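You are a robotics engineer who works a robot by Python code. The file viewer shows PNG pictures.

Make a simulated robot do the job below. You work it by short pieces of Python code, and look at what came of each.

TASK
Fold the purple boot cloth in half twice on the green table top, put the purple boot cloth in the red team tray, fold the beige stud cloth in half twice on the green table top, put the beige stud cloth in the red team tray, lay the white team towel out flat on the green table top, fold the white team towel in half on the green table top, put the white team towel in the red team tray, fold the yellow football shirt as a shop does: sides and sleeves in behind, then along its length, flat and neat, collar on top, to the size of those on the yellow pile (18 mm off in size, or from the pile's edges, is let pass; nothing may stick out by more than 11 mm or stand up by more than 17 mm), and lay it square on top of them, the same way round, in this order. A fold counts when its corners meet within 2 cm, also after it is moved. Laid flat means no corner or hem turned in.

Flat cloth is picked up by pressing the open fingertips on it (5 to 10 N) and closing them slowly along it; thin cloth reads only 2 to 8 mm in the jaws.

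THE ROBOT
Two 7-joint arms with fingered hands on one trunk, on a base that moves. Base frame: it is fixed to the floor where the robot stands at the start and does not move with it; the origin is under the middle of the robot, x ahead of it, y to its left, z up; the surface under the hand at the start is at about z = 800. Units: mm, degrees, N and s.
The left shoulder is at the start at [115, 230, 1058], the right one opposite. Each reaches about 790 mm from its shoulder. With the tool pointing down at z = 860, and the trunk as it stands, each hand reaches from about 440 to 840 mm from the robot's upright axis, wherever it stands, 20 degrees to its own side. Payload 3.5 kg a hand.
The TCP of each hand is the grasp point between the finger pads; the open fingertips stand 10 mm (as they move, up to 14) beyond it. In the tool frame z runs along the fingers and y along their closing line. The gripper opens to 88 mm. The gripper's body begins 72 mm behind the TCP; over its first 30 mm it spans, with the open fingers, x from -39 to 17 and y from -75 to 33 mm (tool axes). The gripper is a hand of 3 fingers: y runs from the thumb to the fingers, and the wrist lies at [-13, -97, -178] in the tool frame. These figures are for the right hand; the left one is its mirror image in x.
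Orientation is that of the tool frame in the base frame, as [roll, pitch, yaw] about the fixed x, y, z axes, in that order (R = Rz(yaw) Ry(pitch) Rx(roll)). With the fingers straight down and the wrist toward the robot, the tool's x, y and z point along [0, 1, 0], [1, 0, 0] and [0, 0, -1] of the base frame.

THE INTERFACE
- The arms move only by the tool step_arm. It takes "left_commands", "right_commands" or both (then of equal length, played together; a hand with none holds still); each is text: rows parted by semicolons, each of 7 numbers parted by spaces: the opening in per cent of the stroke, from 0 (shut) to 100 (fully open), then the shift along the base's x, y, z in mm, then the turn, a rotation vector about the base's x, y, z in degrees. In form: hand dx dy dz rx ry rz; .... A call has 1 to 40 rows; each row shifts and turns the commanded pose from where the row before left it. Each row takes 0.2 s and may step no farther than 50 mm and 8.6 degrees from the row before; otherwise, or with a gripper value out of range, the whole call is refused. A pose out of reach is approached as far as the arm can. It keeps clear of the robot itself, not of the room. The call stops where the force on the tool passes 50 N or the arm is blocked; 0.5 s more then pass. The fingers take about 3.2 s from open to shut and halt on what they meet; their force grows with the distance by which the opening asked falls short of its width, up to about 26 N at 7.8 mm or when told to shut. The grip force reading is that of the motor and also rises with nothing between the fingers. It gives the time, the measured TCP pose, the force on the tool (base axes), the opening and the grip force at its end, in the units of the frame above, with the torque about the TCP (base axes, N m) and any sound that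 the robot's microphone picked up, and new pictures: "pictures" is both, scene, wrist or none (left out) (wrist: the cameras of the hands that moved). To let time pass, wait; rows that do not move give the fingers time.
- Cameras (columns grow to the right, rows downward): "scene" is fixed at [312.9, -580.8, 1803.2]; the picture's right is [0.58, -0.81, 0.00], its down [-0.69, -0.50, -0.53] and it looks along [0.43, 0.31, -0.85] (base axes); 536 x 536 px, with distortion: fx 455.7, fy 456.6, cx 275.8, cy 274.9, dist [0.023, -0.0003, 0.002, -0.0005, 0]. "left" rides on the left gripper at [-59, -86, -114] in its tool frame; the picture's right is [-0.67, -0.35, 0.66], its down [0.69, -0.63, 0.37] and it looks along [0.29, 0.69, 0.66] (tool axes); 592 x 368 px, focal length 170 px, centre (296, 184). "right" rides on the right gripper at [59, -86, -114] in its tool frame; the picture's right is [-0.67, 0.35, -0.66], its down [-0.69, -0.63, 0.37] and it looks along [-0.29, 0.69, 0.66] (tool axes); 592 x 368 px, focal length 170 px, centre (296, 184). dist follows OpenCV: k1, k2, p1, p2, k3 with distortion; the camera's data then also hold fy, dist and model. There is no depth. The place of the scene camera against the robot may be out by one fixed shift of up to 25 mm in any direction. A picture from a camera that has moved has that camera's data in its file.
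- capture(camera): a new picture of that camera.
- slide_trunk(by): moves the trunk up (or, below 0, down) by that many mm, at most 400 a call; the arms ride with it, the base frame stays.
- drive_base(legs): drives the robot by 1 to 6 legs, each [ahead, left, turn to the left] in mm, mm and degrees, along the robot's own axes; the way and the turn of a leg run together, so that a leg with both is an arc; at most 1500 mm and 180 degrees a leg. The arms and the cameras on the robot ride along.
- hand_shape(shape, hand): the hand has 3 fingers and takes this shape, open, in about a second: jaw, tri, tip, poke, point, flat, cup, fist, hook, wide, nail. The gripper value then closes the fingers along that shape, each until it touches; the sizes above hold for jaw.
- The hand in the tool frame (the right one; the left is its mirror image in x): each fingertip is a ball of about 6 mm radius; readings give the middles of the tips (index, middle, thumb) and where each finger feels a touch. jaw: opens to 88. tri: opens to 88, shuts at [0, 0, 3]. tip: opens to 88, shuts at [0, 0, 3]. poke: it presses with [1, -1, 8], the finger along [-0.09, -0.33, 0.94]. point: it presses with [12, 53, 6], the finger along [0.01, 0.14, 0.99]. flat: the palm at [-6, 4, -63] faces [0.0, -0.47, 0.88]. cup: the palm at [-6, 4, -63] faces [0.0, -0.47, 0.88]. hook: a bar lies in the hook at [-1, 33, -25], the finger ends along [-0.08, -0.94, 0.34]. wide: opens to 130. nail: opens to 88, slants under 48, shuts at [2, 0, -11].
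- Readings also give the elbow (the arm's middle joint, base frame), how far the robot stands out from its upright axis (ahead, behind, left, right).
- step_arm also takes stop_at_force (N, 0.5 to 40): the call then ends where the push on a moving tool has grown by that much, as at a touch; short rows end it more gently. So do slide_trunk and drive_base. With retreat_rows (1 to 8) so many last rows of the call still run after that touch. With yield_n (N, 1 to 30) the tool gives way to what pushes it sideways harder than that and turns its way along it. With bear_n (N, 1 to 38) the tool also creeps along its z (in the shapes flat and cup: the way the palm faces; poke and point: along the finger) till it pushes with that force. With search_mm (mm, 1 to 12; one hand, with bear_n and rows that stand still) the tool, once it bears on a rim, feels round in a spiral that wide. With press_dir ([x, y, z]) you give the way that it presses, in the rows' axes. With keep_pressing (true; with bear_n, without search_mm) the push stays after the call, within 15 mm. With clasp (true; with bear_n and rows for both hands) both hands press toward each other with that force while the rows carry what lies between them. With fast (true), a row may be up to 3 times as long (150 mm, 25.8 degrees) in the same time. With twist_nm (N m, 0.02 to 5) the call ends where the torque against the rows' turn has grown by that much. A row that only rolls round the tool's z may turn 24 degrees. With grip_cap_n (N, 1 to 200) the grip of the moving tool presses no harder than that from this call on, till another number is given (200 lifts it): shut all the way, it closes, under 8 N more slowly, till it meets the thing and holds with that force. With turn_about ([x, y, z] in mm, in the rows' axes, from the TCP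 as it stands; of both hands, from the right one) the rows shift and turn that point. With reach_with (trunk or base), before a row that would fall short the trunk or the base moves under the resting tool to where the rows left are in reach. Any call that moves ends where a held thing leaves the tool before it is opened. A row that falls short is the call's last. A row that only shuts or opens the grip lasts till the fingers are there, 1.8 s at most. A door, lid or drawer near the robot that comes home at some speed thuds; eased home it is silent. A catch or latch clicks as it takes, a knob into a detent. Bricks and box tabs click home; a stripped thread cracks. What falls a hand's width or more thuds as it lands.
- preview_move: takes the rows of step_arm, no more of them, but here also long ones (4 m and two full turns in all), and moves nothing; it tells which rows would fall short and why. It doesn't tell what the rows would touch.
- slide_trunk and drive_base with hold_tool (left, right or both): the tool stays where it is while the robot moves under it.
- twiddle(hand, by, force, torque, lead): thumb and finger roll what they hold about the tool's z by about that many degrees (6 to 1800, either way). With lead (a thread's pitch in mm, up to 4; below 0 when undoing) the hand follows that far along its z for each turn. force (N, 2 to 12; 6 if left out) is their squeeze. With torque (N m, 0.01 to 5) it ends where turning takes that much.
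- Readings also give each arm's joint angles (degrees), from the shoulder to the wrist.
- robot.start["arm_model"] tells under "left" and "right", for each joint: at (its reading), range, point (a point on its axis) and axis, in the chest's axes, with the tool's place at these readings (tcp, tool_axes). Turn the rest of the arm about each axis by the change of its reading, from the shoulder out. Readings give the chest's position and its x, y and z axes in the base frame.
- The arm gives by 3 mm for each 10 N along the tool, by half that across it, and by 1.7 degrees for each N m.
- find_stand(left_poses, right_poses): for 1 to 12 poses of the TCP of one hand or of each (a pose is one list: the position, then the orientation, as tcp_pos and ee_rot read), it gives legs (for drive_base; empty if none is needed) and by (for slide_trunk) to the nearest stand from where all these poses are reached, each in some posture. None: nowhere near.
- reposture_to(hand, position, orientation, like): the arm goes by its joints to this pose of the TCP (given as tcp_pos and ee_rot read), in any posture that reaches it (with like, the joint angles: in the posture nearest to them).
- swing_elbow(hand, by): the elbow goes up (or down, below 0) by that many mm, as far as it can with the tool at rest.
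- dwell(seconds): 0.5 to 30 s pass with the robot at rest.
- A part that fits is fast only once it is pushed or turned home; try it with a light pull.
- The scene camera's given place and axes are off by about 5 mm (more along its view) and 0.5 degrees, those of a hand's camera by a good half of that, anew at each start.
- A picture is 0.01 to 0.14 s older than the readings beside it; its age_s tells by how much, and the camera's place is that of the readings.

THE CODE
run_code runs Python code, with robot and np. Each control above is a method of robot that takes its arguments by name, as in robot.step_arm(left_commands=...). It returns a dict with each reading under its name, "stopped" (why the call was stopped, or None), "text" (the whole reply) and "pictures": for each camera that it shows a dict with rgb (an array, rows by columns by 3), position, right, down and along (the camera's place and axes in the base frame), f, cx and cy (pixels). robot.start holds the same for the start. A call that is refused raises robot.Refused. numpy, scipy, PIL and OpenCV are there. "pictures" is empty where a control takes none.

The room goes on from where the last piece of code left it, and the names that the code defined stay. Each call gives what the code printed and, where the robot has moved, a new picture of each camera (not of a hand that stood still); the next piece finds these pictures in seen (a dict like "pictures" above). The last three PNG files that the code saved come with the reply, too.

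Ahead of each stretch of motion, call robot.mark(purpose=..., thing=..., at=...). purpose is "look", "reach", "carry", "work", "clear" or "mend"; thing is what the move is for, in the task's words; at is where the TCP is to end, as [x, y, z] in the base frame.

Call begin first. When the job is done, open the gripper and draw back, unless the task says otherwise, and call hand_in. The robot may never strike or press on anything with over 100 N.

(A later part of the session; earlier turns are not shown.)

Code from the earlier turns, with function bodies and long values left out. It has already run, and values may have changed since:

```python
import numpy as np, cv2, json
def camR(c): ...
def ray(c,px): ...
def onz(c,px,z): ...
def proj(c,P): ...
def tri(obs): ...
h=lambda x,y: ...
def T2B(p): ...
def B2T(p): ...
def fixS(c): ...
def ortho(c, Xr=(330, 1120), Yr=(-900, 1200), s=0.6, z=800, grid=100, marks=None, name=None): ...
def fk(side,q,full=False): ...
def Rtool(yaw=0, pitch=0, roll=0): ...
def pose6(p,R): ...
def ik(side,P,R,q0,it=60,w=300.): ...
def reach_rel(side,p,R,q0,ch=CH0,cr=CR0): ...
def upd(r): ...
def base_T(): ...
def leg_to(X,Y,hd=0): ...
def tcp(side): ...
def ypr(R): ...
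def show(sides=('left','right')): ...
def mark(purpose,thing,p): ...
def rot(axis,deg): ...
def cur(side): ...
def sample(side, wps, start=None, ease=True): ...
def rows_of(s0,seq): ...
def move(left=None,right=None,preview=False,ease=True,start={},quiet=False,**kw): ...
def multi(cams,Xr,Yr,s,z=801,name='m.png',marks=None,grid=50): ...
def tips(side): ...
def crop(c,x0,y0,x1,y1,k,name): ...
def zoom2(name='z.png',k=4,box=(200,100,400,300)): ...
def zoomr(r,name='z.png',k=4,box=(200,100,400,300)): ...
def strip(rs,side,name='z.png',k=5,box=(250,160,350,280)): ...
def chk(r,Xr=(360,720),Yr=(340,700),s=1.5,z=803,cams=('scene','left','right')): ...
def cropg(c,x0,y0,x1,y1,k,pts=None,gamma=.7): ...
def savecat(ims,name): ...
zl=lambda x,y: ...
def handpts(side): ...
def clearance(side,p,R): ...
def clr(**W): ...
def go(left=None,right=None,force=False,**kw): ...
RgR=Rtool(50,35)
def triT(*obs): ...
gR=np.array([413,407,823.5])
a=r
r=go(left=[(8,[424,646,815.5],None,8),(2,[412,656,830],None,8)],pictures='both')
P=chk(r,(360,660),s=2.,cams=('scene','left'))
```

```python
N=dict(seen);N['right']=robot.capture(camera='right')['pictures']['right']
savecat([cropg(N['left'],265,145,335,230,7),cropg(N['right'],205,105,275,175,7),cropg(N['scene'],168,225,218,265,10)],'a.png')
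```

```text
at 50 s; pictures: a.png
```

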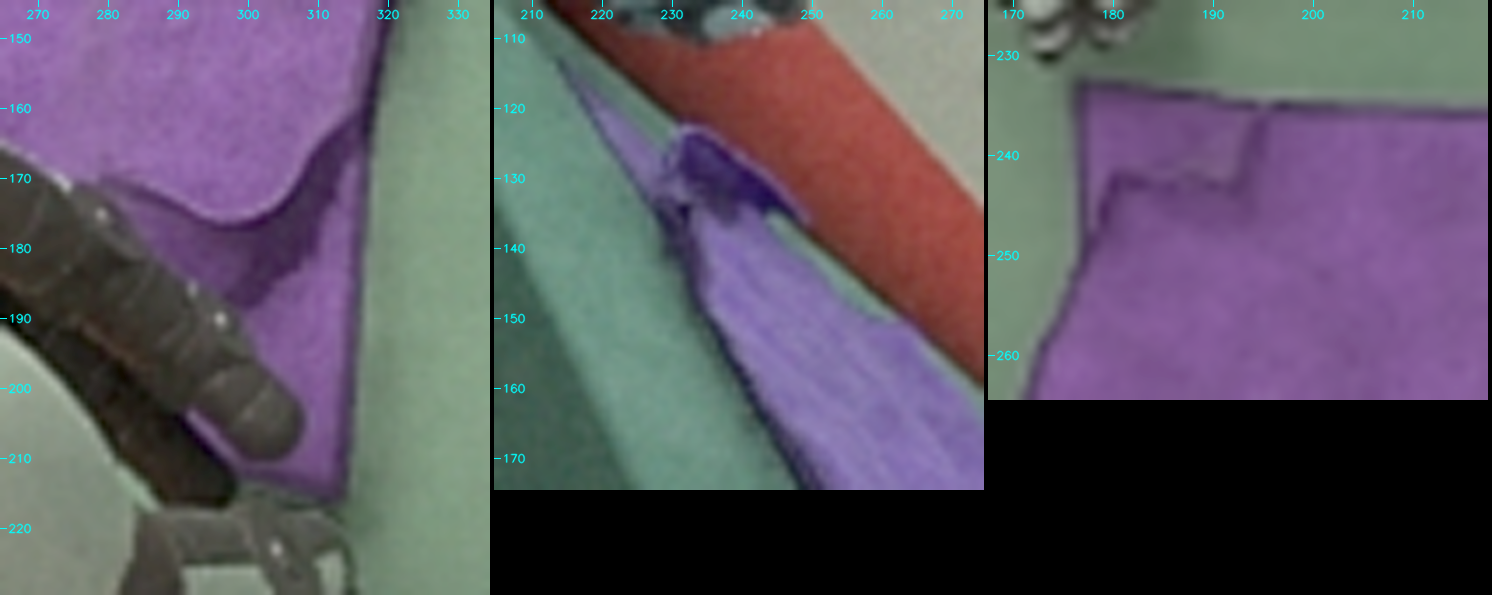

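```python
print(triT((N['left'],(279,170)),(N['right'],(250,137)),(N['scene'],(193,243))))
print(triT((N['left'],(298,176)),(N['right'],(232,123)),(N['scene'],(181,242))))
mark('mend','purple boot cloth',[420,652,816])
r=go(left=[(3,[440,620,845],None,8),(3,[466,574,838],Rtool(-60),8),(3,[466,574,815],None,8),(8,[445,612,814.5],None,8),(7,[420,650,814.5],None,8),(2,[410,660,832],None,8)],pictures='both')
P=chk(r,(360,660),s=2.,cams=('scene','left'))
```

```text
([469.2, 598.1, 820.8], [[1.1, 1.5], [1.3, -0.5], [-0.1, 0.4]])
([435.2, 609.6, 816.1], [[3.3, 1.2], [2.6, 1.0], [-0.4, -0.5]])
left clearance (8.6, 'tray2')
left 26 rows, max step [22.   3.3]
t 55.6 stopped None base [-1.930e+01  4.988e+02  3.000e-01] chest z 1117.6
  left [409.6 659.6 831.6] ypr [-59.7  -0.    0.1] w 7.0 gf 0.1 F [-0.1 -0.   1.6] q [34, 58, -31, 124, 87, -76, 17]
  >> ["left joints allow a turn about the tool's z of: [260.0, -80.0]"]
at 56 s; pictures: scene, left, m.png
```

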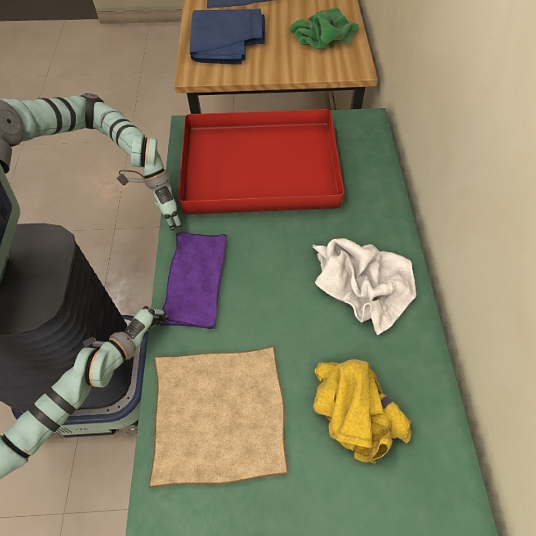

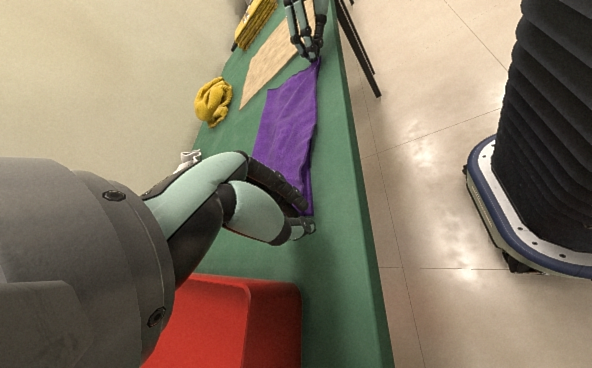

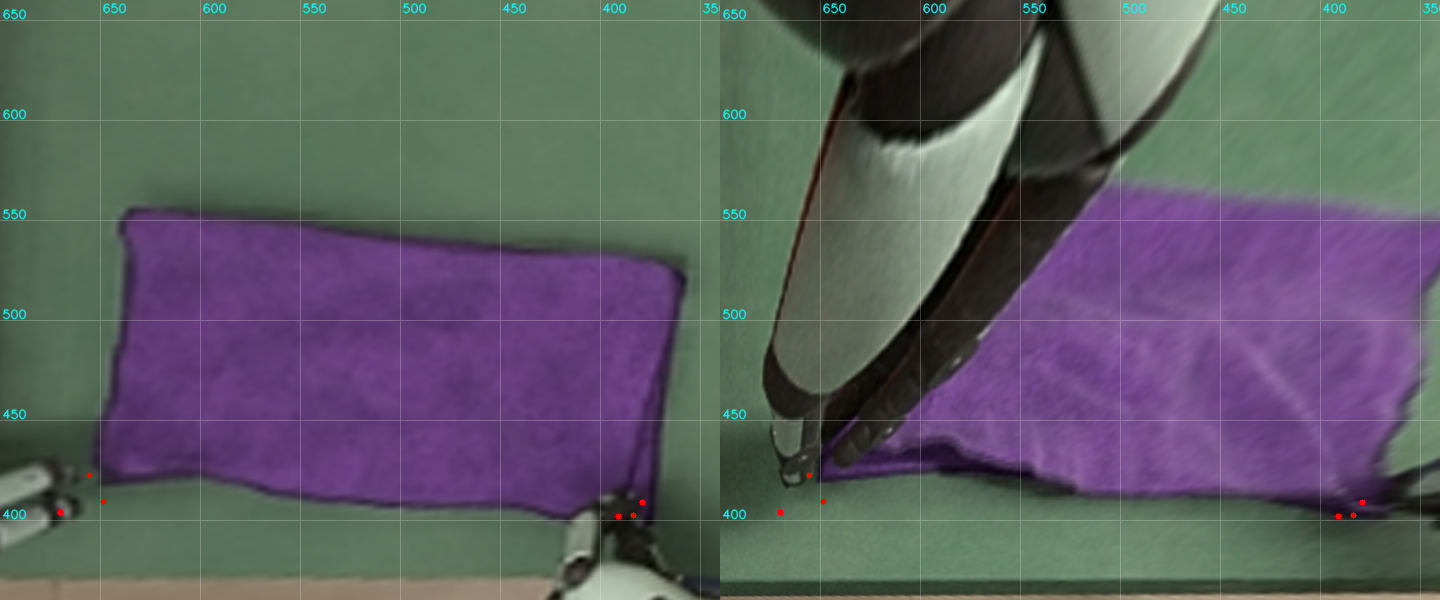

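```python
mark('reach','purple boot cloth',[538,616,845])
RL=Rtool(-95,3);RR_=Rtool(85,-3)
r=go(right=[(3,[400,383,815.5],None,22),(3,[388,368,835],Rtool(55,25),30),(6,[490,480,890],Rtool(80,5),34),(6,[538,614,845],RR_,34)],
     left=[(6,[425,640,870],Rtool(-80),34),(6,[440,628,862],RL,34),(6,[444,626,845],RL,34)],pictures='both')
P=chk(r,(380,600),(340,700),s=1.5,z=804)
```

```text
left clearance (13.9, 'tray4')
right clearance (14.2, 'table4')
left 18 rows, max step [10.8  3.4]
right 18 rows, max step [35.1  5.3]
t 60.2 stopped None base [-1.930e+01  4.988e+02  3.000e-01] chest z 1118.1
  left [444.  625.7 845.1] ypr [-95.    2.9  -0.3] w 32.8 gf 0.1 F [ 1.1 -2.   0.7] q [49, 48, -35, 102, 118, -90, -22]
  right [538.8 615.4 844.6] ypr [85.1 -2.9  0.1] w 33.5 gf 0.1 F [ 0.3 -1.   2.4] q [84, 13, -62, 55, 107, -71, -15]
  >> ["left joints allow a turn about the tool's z of: [80.0, -120.0]", "right joints allow a turn about the tool's z of: [80.0, -20.0]"]
at 60 s; pictures: scene, right, left, m.png
```

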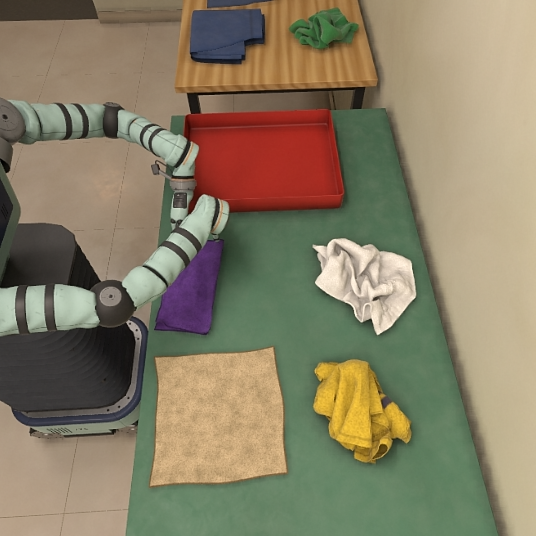

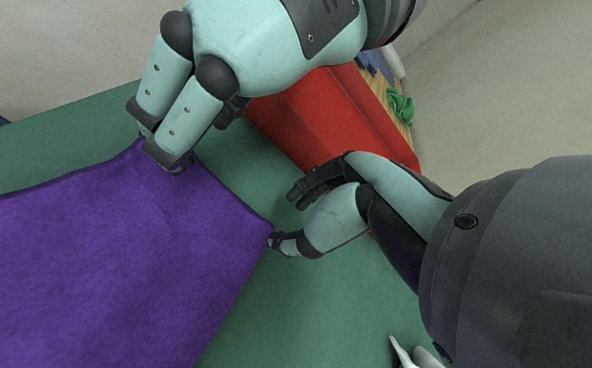

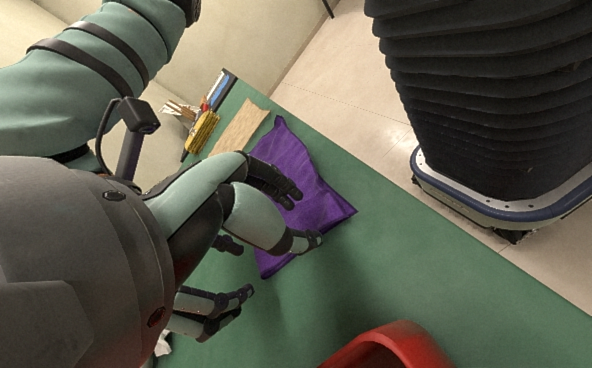

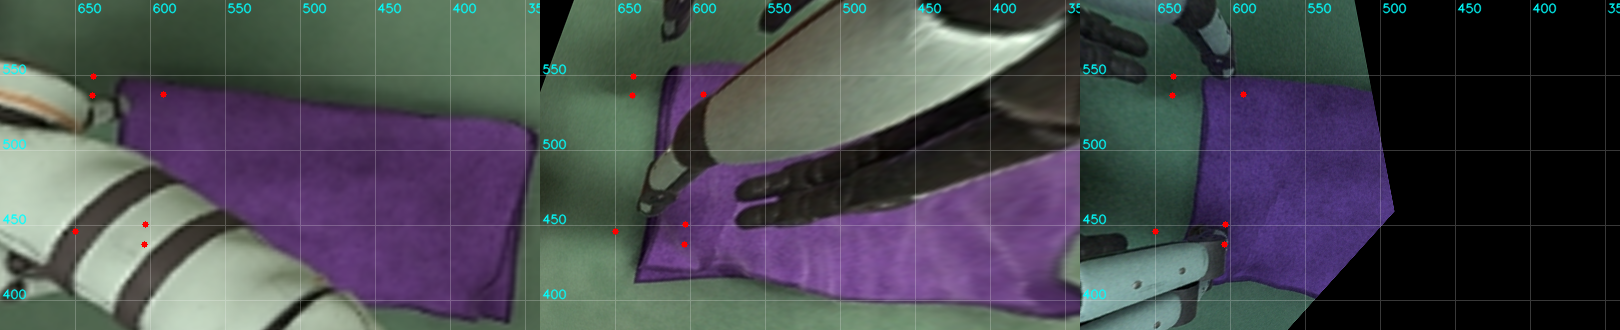

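```python
N=dict(seen)
mk=list(tips('left'))+list(tips('right'))
savecat([ortho(N['left'],(390,580),(560,680),4,804,25,mk),ortho(N['right'],(390,580),(560,680),4,804,25,mk),ortho(N['scene'],(360,550),(320,470),4,804,25)],'a.png')
savecat([cropg(N['left'],245,105,370,290,5)],'b.png')
```

```text
at 60 s; pictures: a.png, b.png
```

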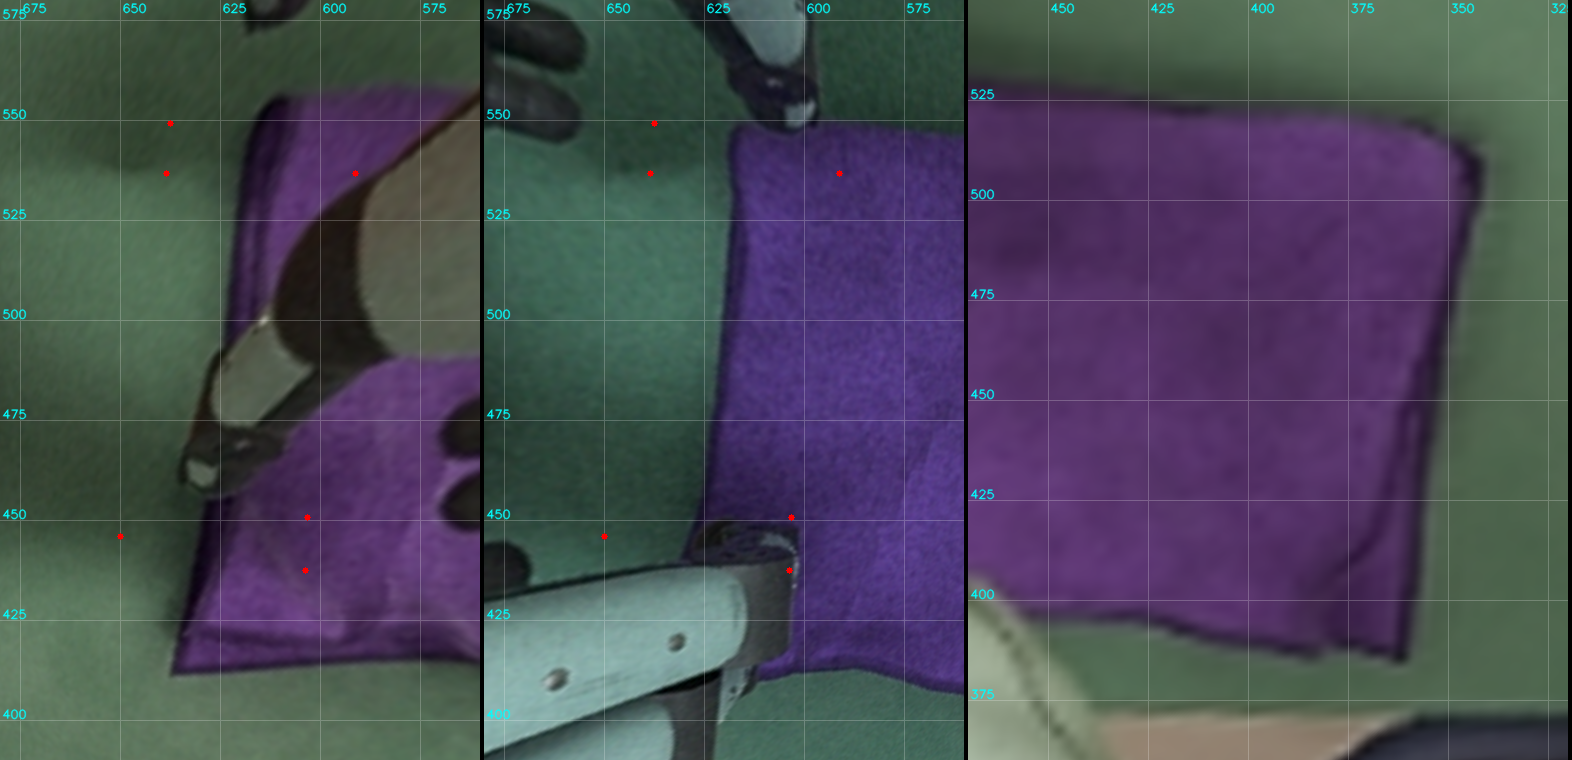

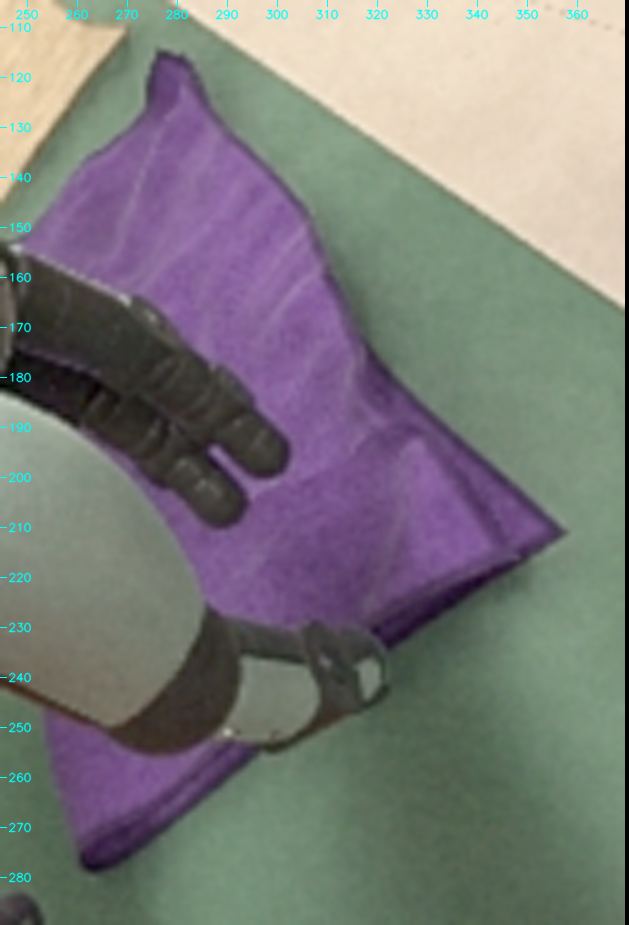

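```python
mark('work','purple boot cloth',[529,594,811])
RL=Rtool(-98,2);RR_=Rtool(82,-2)
r=go(left=[(4,[438,620,817],RL,34)],right=[(4,[529,609,817],RR_,34)],quiet=True)
r=move(left=[(4,None,None,34)],right=[(4,None,None,34)],bear_n=6,pictures='wrist',grip_cap_n=10);a=r
u=np.array([np.cos(np.radians(-98)),np.sin(np.radians(-98)),0])
pl,_=tcp('left');pr,_=tcp('right')
r=move(left=[(5,pl+10*u,None,(34,14))],right=[(5,pr+10*u,None,(34,14))],bear_n=6,ease=False,pictures='wrist');b=r
pl,_=tcp('left');pr,_=tcp('right')
r=move(left=[(3,pl+5*u,None,(14,0)),(3,None,None,0)],right=[(3,pr+5*u,None,(14,0)),(3,None,None,0)],bear_n=6,ease=False,pictures='wrist')
print(r['left_fingertips'],r['right_fingertips'])
strip([a,b,r],'left','a.png',k=4,box=(250,150,375,290));strip([a,b,r],'right','b.png',k=4,box=(200,150,325,290))
```

```text
left clearance (24.1, 'tray2')
right clearance (44.9, 'table5')
  >> ["left joints allow a turn about the tool's z of: [80.0, -150.0]", "right joints allow a turn about the tool's z of: [80.0, -30.0]"]
left 4 rows, max step [0. 0.]
right 4 rows, max step [0. 0.]
t 63.5 stopped None base [-1.930e+01  4.988e+02  3.000e-01] chest z 1118.1
  left [438.4 620.  813.9] ypr [-98.    2.4   0.4] w 32.8 gf 0.1 F [0.2 0.2 1. ] q [47, 46, -37, 100, 115, -89, -27]
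  right [528.6 608.  812.5] ypr [82.  -2.1 -0.2] w 33.5 gf 0.1 F [ 1.4 -0.1  1.3] q [80, 15, -64, 60, 101, -65, -11]
  >> ["left joints allow a turn about the tool's z of: [80.0, -150.0]", "right joints allow a turn about the tool's z of: [80.0, -30.0]"]
left 5 rows, max step [2. 0.]
right 5 rows, max step [2. 0.]
t 65.0 stopped None base [-1.930e+01  4.988e+02  3.000e-01] chest z 1118.2
  left [436.7 610.2 810.5] ypr [-98.    2.4   0.4] w 16.8 gf 9.9 F [-0.1  0.6  1.3] q [47, 45, -37, 100, 114, -88, -26]
  right [527.  597.6 809.4] ypr [82.  -2.1 -0.1] w 18.7 gf 9.9 F [ 0.4 -0.3  4. ] q [78, 17, -64, 62, 101, -65, -11]
  >> ["left joints allow a turn about the tool's z of: [80.0, -150.0]", "right joints allow a turn about the tool's z of: [80.0, -30.0]"]
left 6 rows, max step [1.7 0. ]
right 6 rows, max step [1.7 0. ]
t 66.5 stopped None base [-1.930e+01  4.988e+02  3.000e-01] chest z 1118.1
  left [435.6 605.2 810.8] ypr [-98.    2.4   0.4] w 10.5 gf 9.8 F [0.5 2.  6. ] q [47, 44, -38, 100, 113, -88, -25]
  right [526.4 593.2 810.8] ypr [82.  -2.  -0.1] w 12.1 gf 9.8 F [-0.9  0.   5.8] q [78, 18, -64, 63, 101, -65, -11]
  >> ["left joints allow a turn about the tool's z of: [80.0, -150.0]", "right joints allow a turn about the tool's z of: [80.0, -30.0]"]
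[[-4.7, 8.6, 2.1], [9.1, 9.5, 2.0], [-1.1, -5.0, 0.4]] [[5.3, 8.9, 3.5], [-8.9, 10.9, 1.6], [2.2, -4.1, 0.4]]
at 67 s; pictures: scene, right, left, a.png, b.png
```

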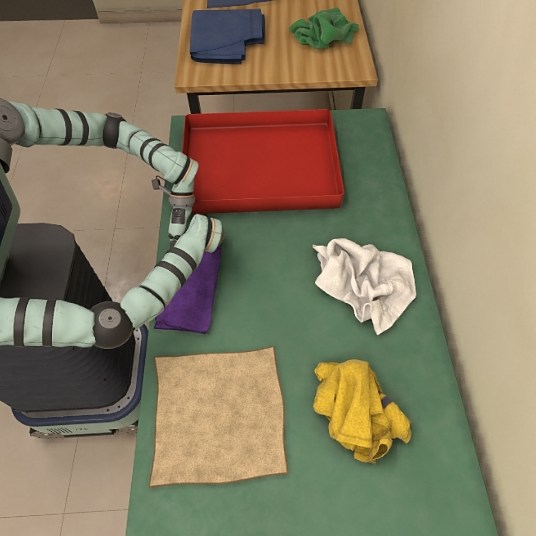

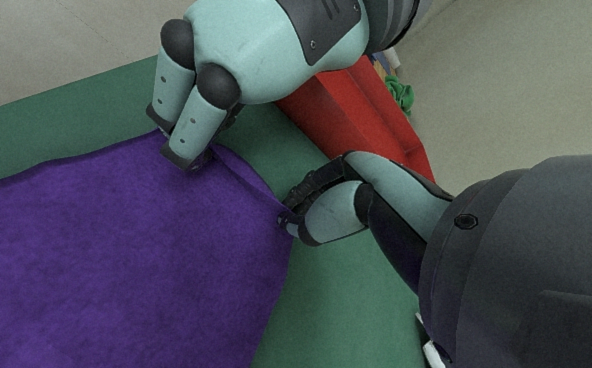

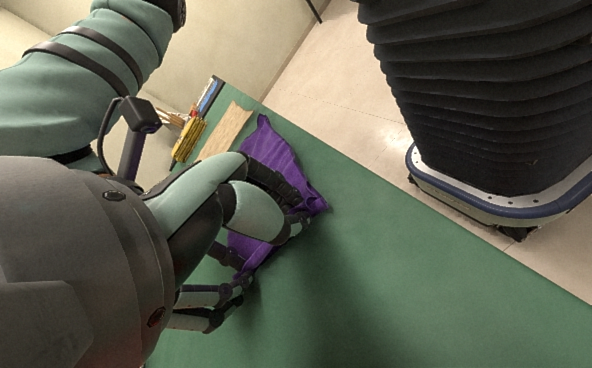

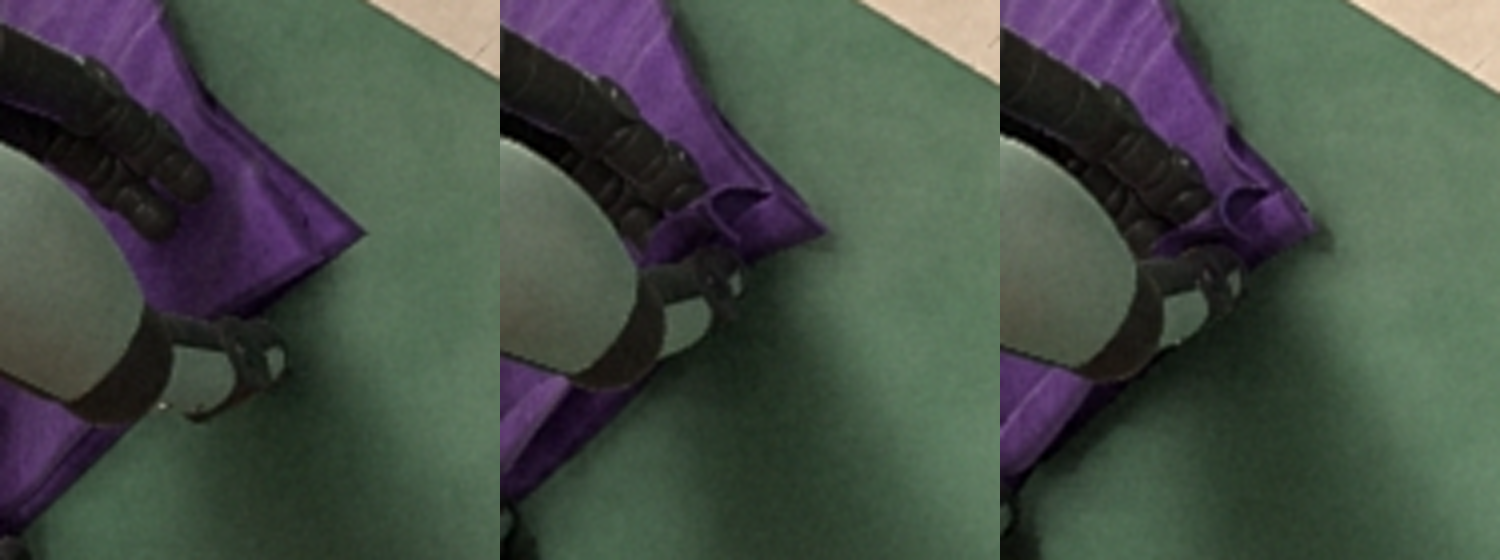

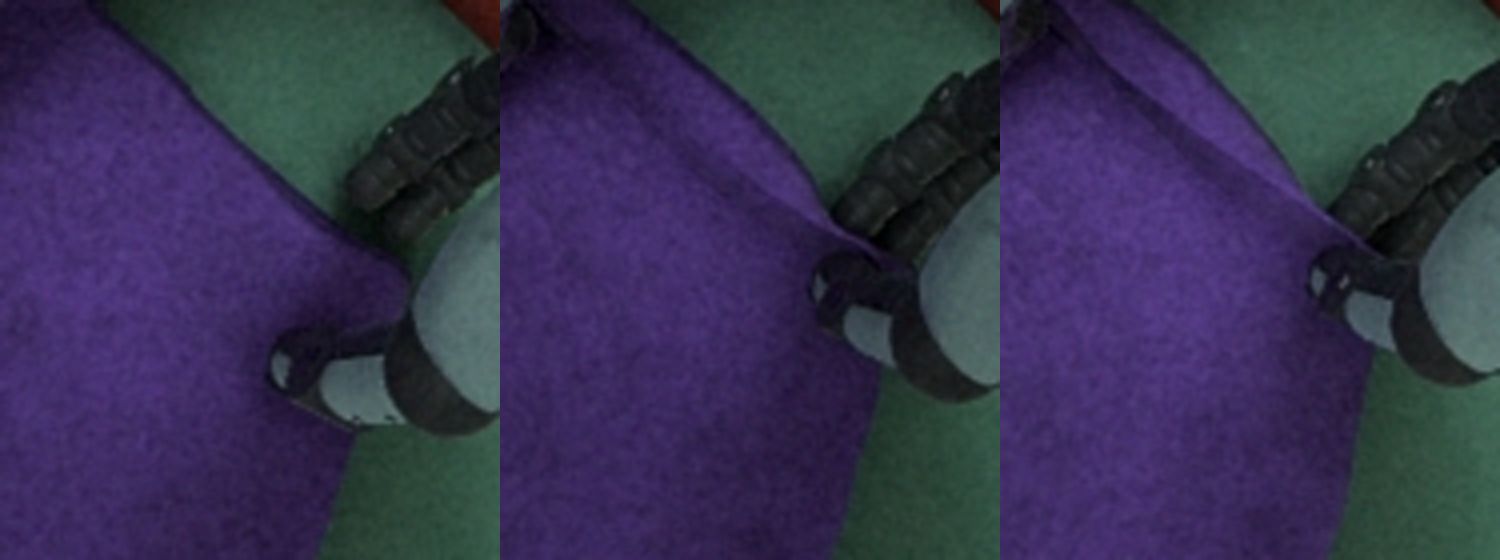

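```python
mark('work','purple boot cloth',[511,470,902])
pl0,RL=tcp('left');pr0,RR_=tcp('right')
ax=np.cross([0,0,1.],u)  # lean about this axis tips the hand along u
def lean(R,deg,u): return rot(np.cross([0,0,1.],u),deg)@R
print(lean(np.eye(3),30,u)@[0,0,1])
Z=np.array([0,0,1.])
def fw(p0,R,s,z,ln,n,u): return (n,np.r_[(p0+s*u)[:2],z],lean(R,ln,u),0)
r=go(left=[fw(pl0,RL,18,842,0,3,u),fw(pl0,RL,62,882,3,4,u),fw(pl0,RL,124,902,8,4,u)],
     right=[fw(pr0,RR_,18,842,0,3,u),fw(pr0,RR_,62,882,6,4,u),fw(pr0,RR_,124,902,15,4,u)],pictures='both')
zoomr(r,k=3,box=(180,80,440,340))
P=chk(r,(360,600),(320,680),s=1.5,z=804)
```

```text
[-0.06958655 -0.49513403  0.8660254 ]
left clearance (33.7, 'tray0')
right clearance (44.5, 'table5')
left 11 rows, max step [21.5  1.3]
right 11 rows, max step [21.5  2.3]
t 69.8 stopped None base [-1.930e+01  4.988e+02  3.000e-01] chest z 1117.9
  left [419.  482.1 899.7] ypr [-98.   -5.8   0.1] w 10.1 gf 10.3 F [-1.   0.2  0.9] q [71, 33, -50, 102, 110, -94, 5]
  right [509.4 469.5 900.1] ypr [82.1 12.9  0.1] w 7.8 gf 9.9 F [-0.3  0.5  1.6] q [66, 45, -49, 94, 113, -64, -16]
  >> ["left joints allow a turn about the tool's z of: [70.0, -120.0]", "right joints allow a turn about the tool's z of: [80.0, -160.0]"]
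at 70 s; pictures: scene, right, left, z.png, m.png
```

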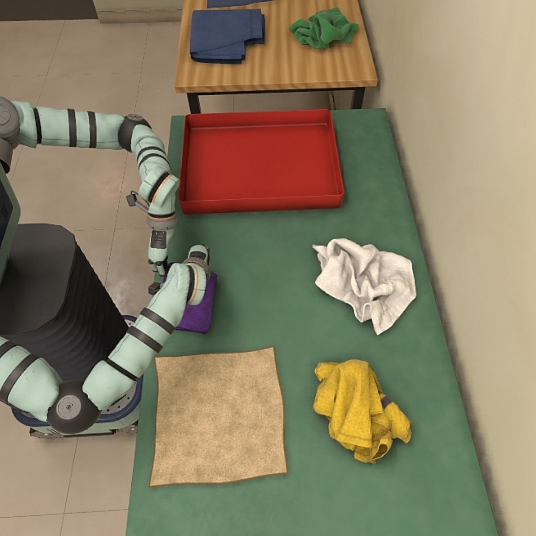

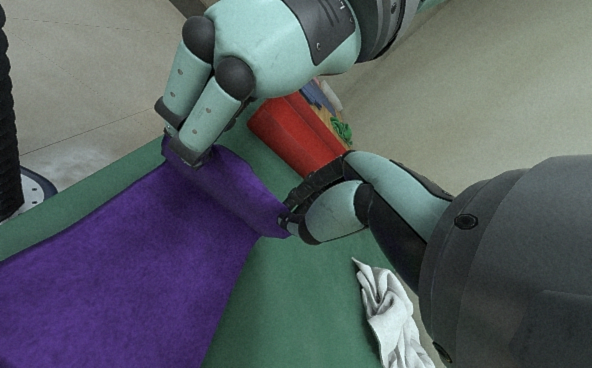

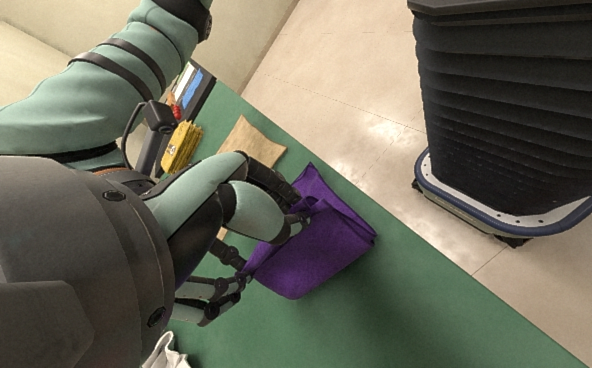

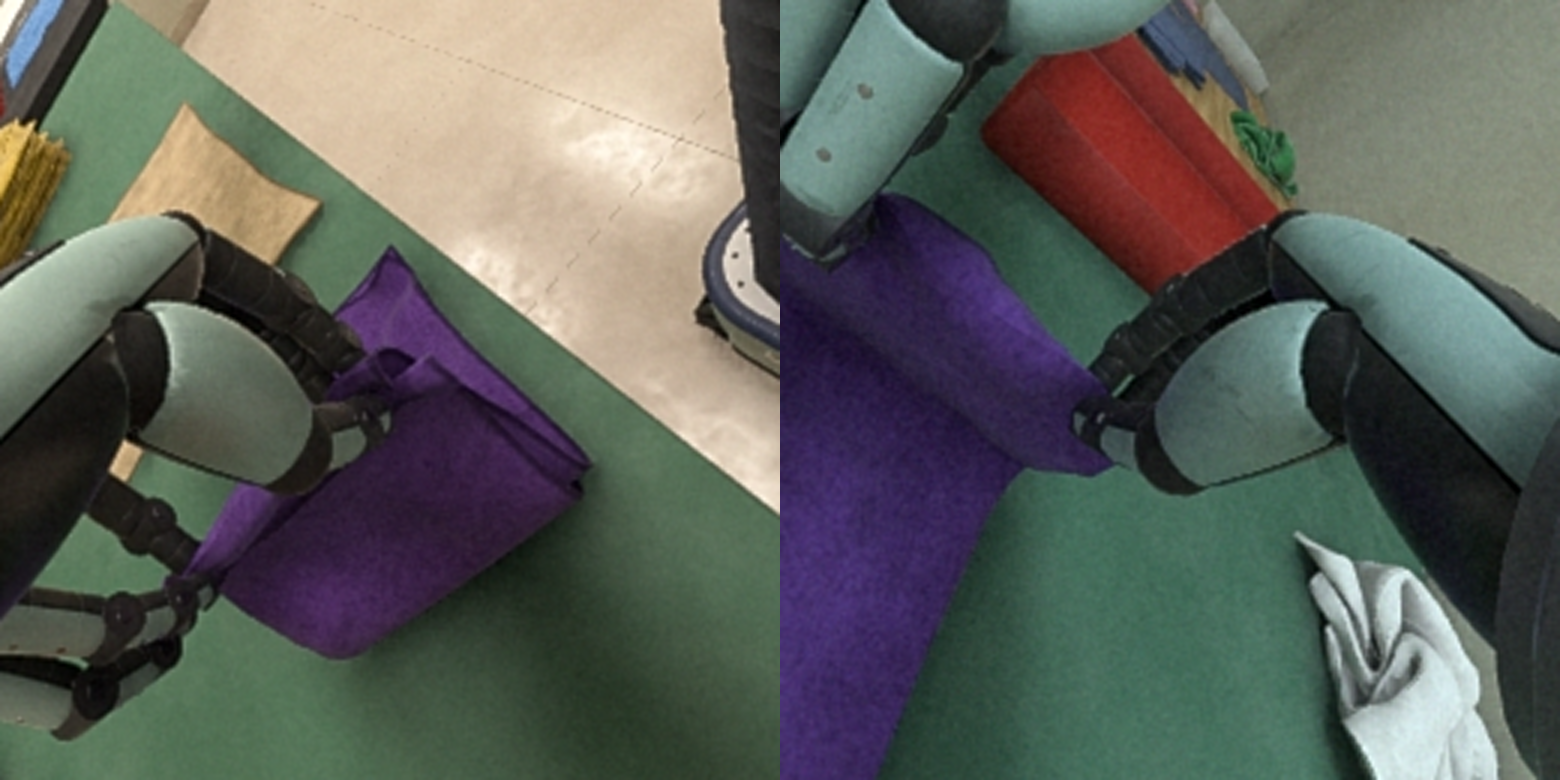

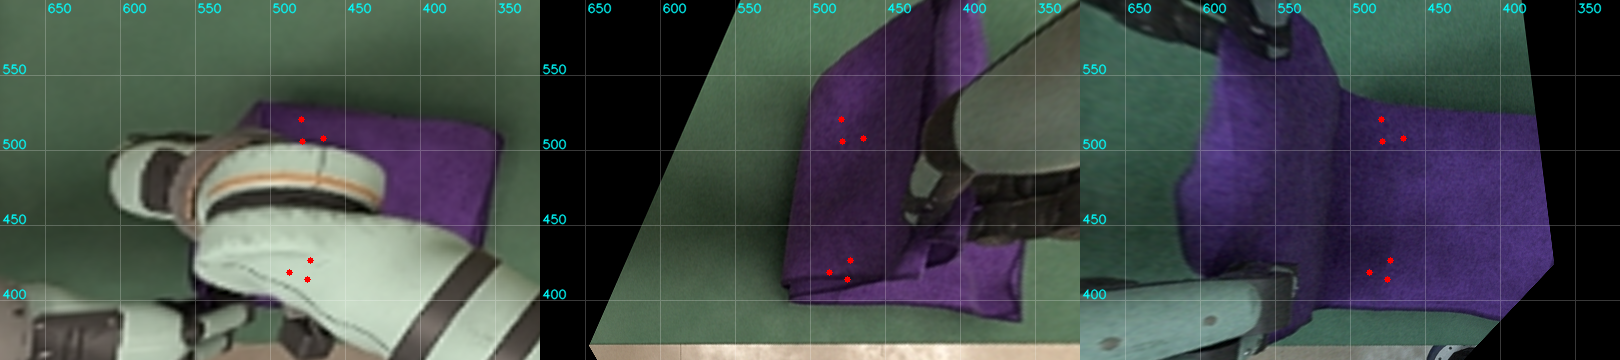

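```python
mark('work','purple boot cloth',[497,366,822])
o=np.array([2.,0,0])
r=go(left=[fw(pl0+o,RL,190,874,13,4,u),fw(pl0+o,RL,227,826,16,5,u)],
     right=[fw(pr0+o,RR_,190,874,24,4,u),fw(pr0+o,RR_,227,824,31,5,u)],pictures='both')
zoomr(r,k=3,box=(180,80,440,340))
P=chk(r,(360,600),(320,560),s=2,z=805)
```

```text
left clearance (46.2, 'table5')
right clearance (30.8, 'table4')
left 9 rows, max step [23.4  1.2]
right 9 rows, max step [23.3  2.3]
t 72.2 stopped None base [-1.930e+01  4.988e+02  3.000e-01] chest z 1118.0
  left [405.9 380.2 825.6] ypr [-98.2 -13.7   0.4] w 10.1 gf 9.3 F [ 0.9 -0.3  1.8] q [75, 12, -61, 84, 97, -90, 7]
  right [497.1 368.3 824. ] ypr [81.9 29.1 -0.5] w 7.8 gf 10.0 F [-1.6 -0.5  0.6] q [40, 48, -32, 88, 132, -64, -53]
  >> ["left joints allow a turn about the tool's z of: [60.0, -110.0]", "right joints allow a turn about the tool's z of: [30.0, -170.0]"]
at 72 s; pictures: scene, right, left, z.png, m.png
```

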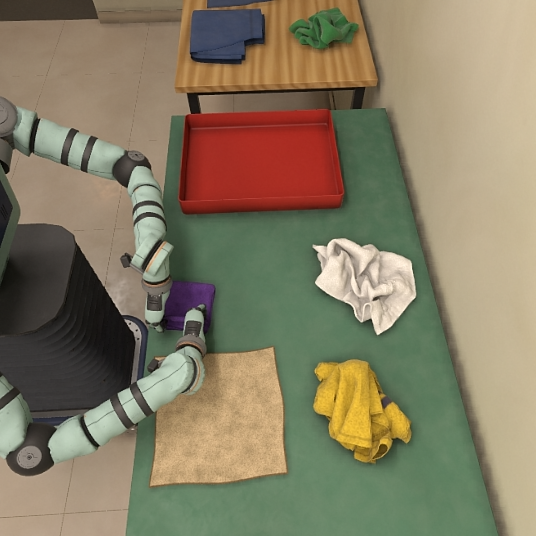

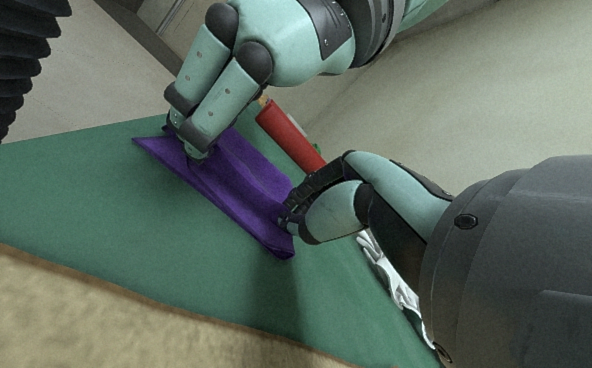

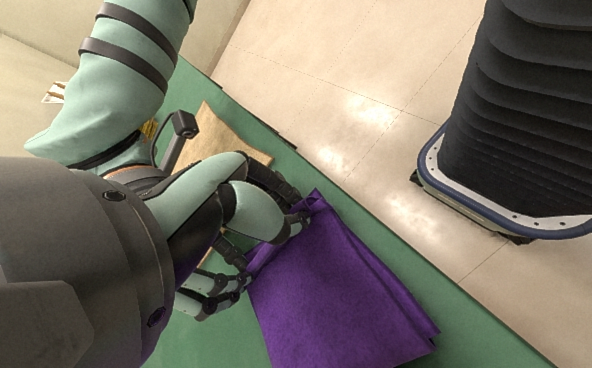

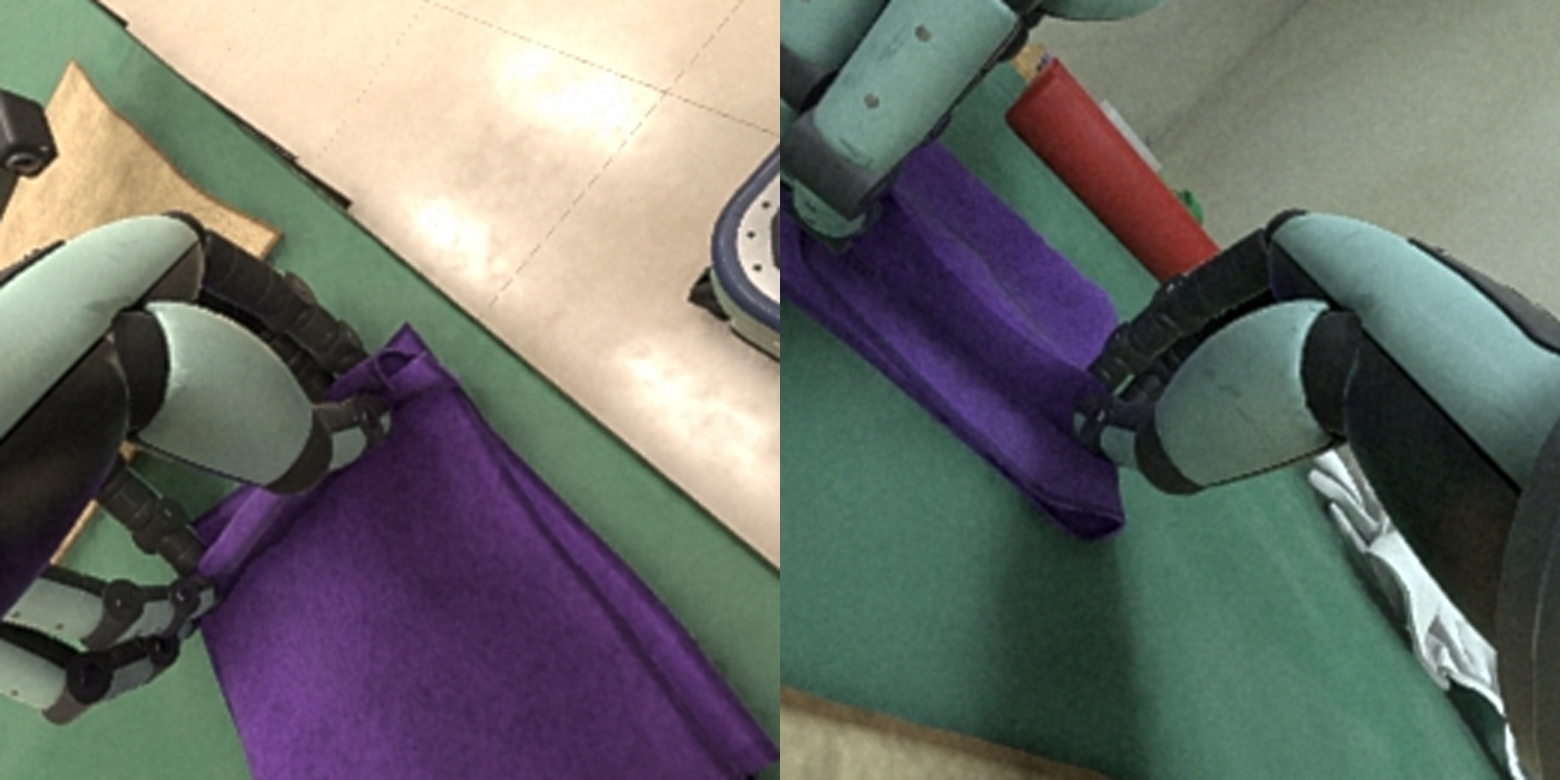

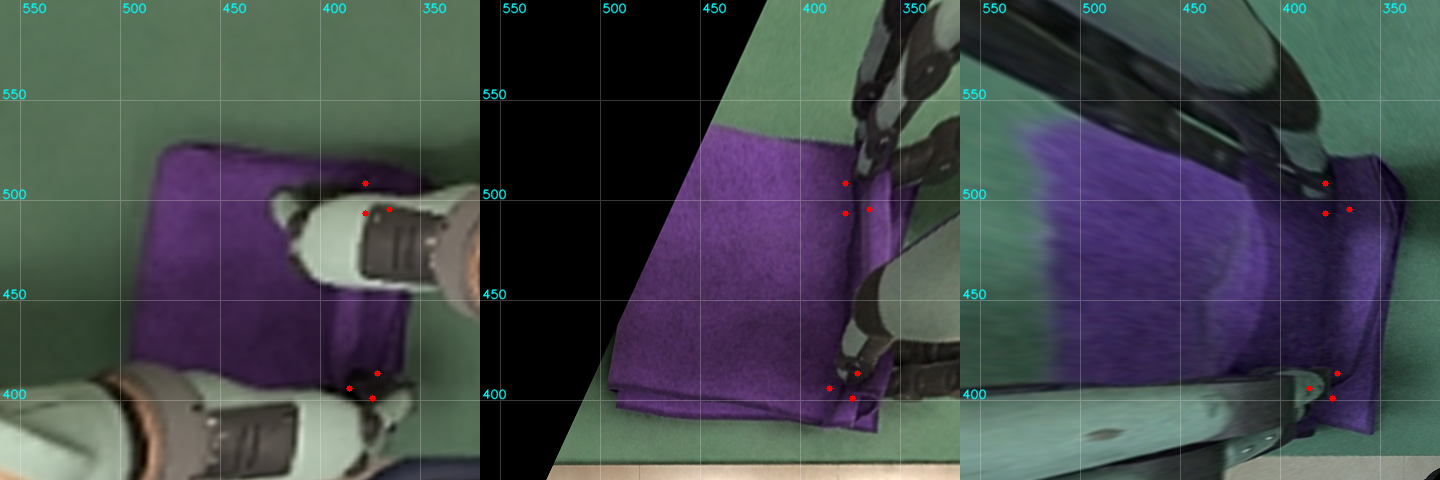

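```python
mark('clear','purple boot cloth',[494,345,870])
r=move(left=[(5,None,None,26)],right=[(5,None,None,26)],pictures='wrist');a=r
zoomr(r,'a.png',k=3,box=(180,80,440,340))
```

```text
left 5 rows, max step [0. 0.]
right 5 rows, max step [0. 0.]
t 73.9 stopped None base [-1.930e+01  4.988e+02  3.000e-01] chest z 1118.0
  left [405.8 380.2 825.7] ypr [-98.2 -13.7   0.4] w 26.9 gf 0.0 F [ 0.4 -0.3  1.9] q [75, 12, -61, 84, 97, -90, 7]
  right [497.1 368.3 824.1] ypr [81.9 29.  -0.5] w 26.5 gf 0.1 F [-1.  -0.4  0.7] q [40, 48, -32, 88, 132, -64, -53]
  >> ["left joints allow a turn about the tool's z of: [60.0, -110.0]", "right joints allow a turn about the tool's z of: [30.0, -170.0]"]
at 74 s; pictures: scene, right, left, a.png
```

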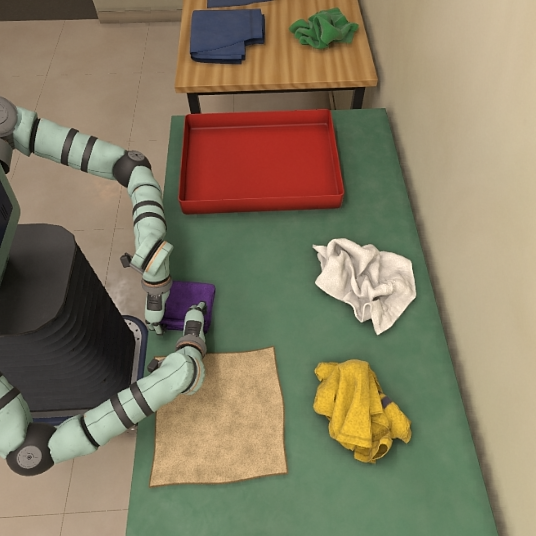

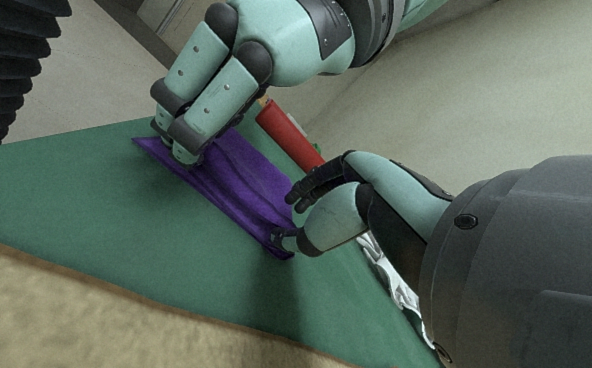

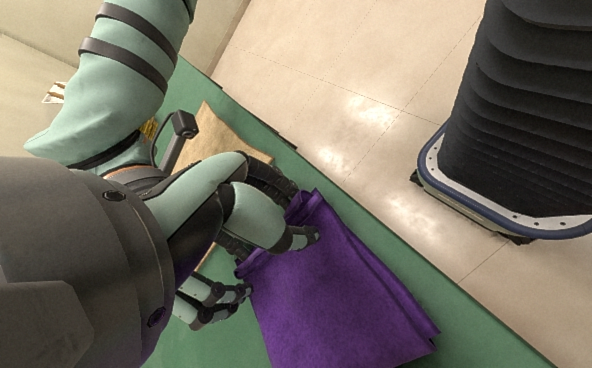

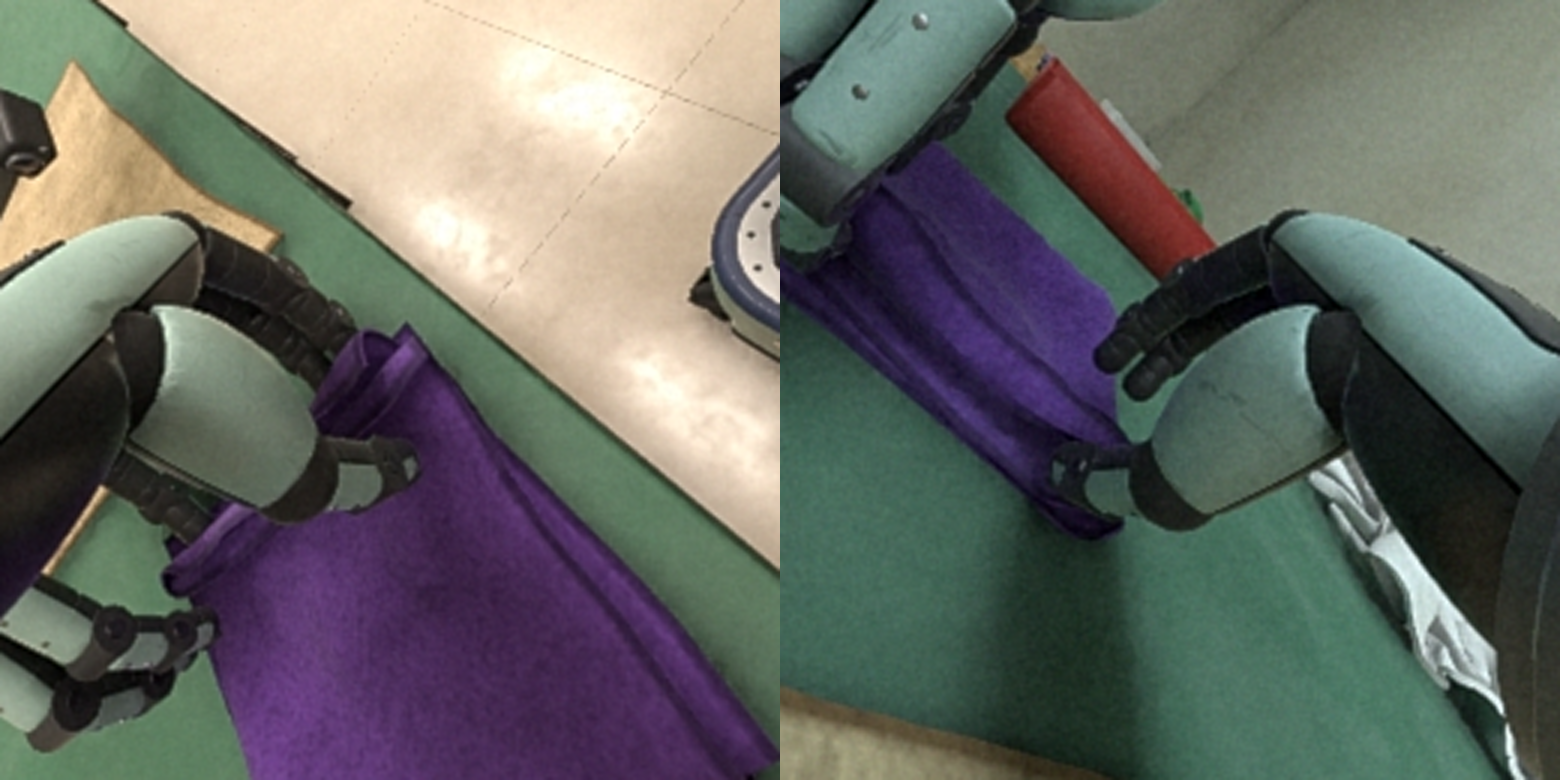

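```python
pl,Rl=tcp('left');pr,Rr_=tcp('right')
def at(p,z): return np.r_[np.array(p)[:2],z]
mark('clear','purple boot cloth',at(pr+62*u,860))
r=go(left=[(4,at(pl+22*u,824),Rtool(-98,-4),26),(4,at(pl+52*u,824),None,26),(3,at(pl+60*u,858),None,26)],
     right=[(4,at(pr+22*u,824),Rtool(82,8),26),(4,at(pr+52*u,824),None,26),(3,at(pr+60*u,858),None,26)],pictures='both')
zoomr(r,'a.png',k=3,box=(180,80,440,340))
P=chk(r,(360,600),(300,540),s=2,z=808)
```

```text
left clearance (47.3, 'table5')
right clearance (35.8, 'table4')
left 11 rows, max step [16.6  2.4]
right 11 rows, max step [16.6  5.3]
t 76.7 stopped None base [-1.930e+01  4.988e+02  3.000e-01] chest z 1117.8
  left [397.5 320.6 857.6] ypr [-97.8  -4.3   0.1] w 26.9 gf 0.0 F [-0.5  0.3  2. ] q [76, 7, -57, 79, 95, -84, 4]
  right [488.4 309.1 857.4] ypr [82.2  8.3 -0.1] w 26.5 gf 0.0 F [0.7 0.4 0.9] q [51, 63, -42, 97, 126, -70, -33]
  >> ["left joints allow a turn about the tool's z of: [50.0, -110.0]", "right joints allow a turn about the tool's z of: [80.0, -160.0]"]
at 77 s; pictures: scene, right, left, a.png, m.png
```

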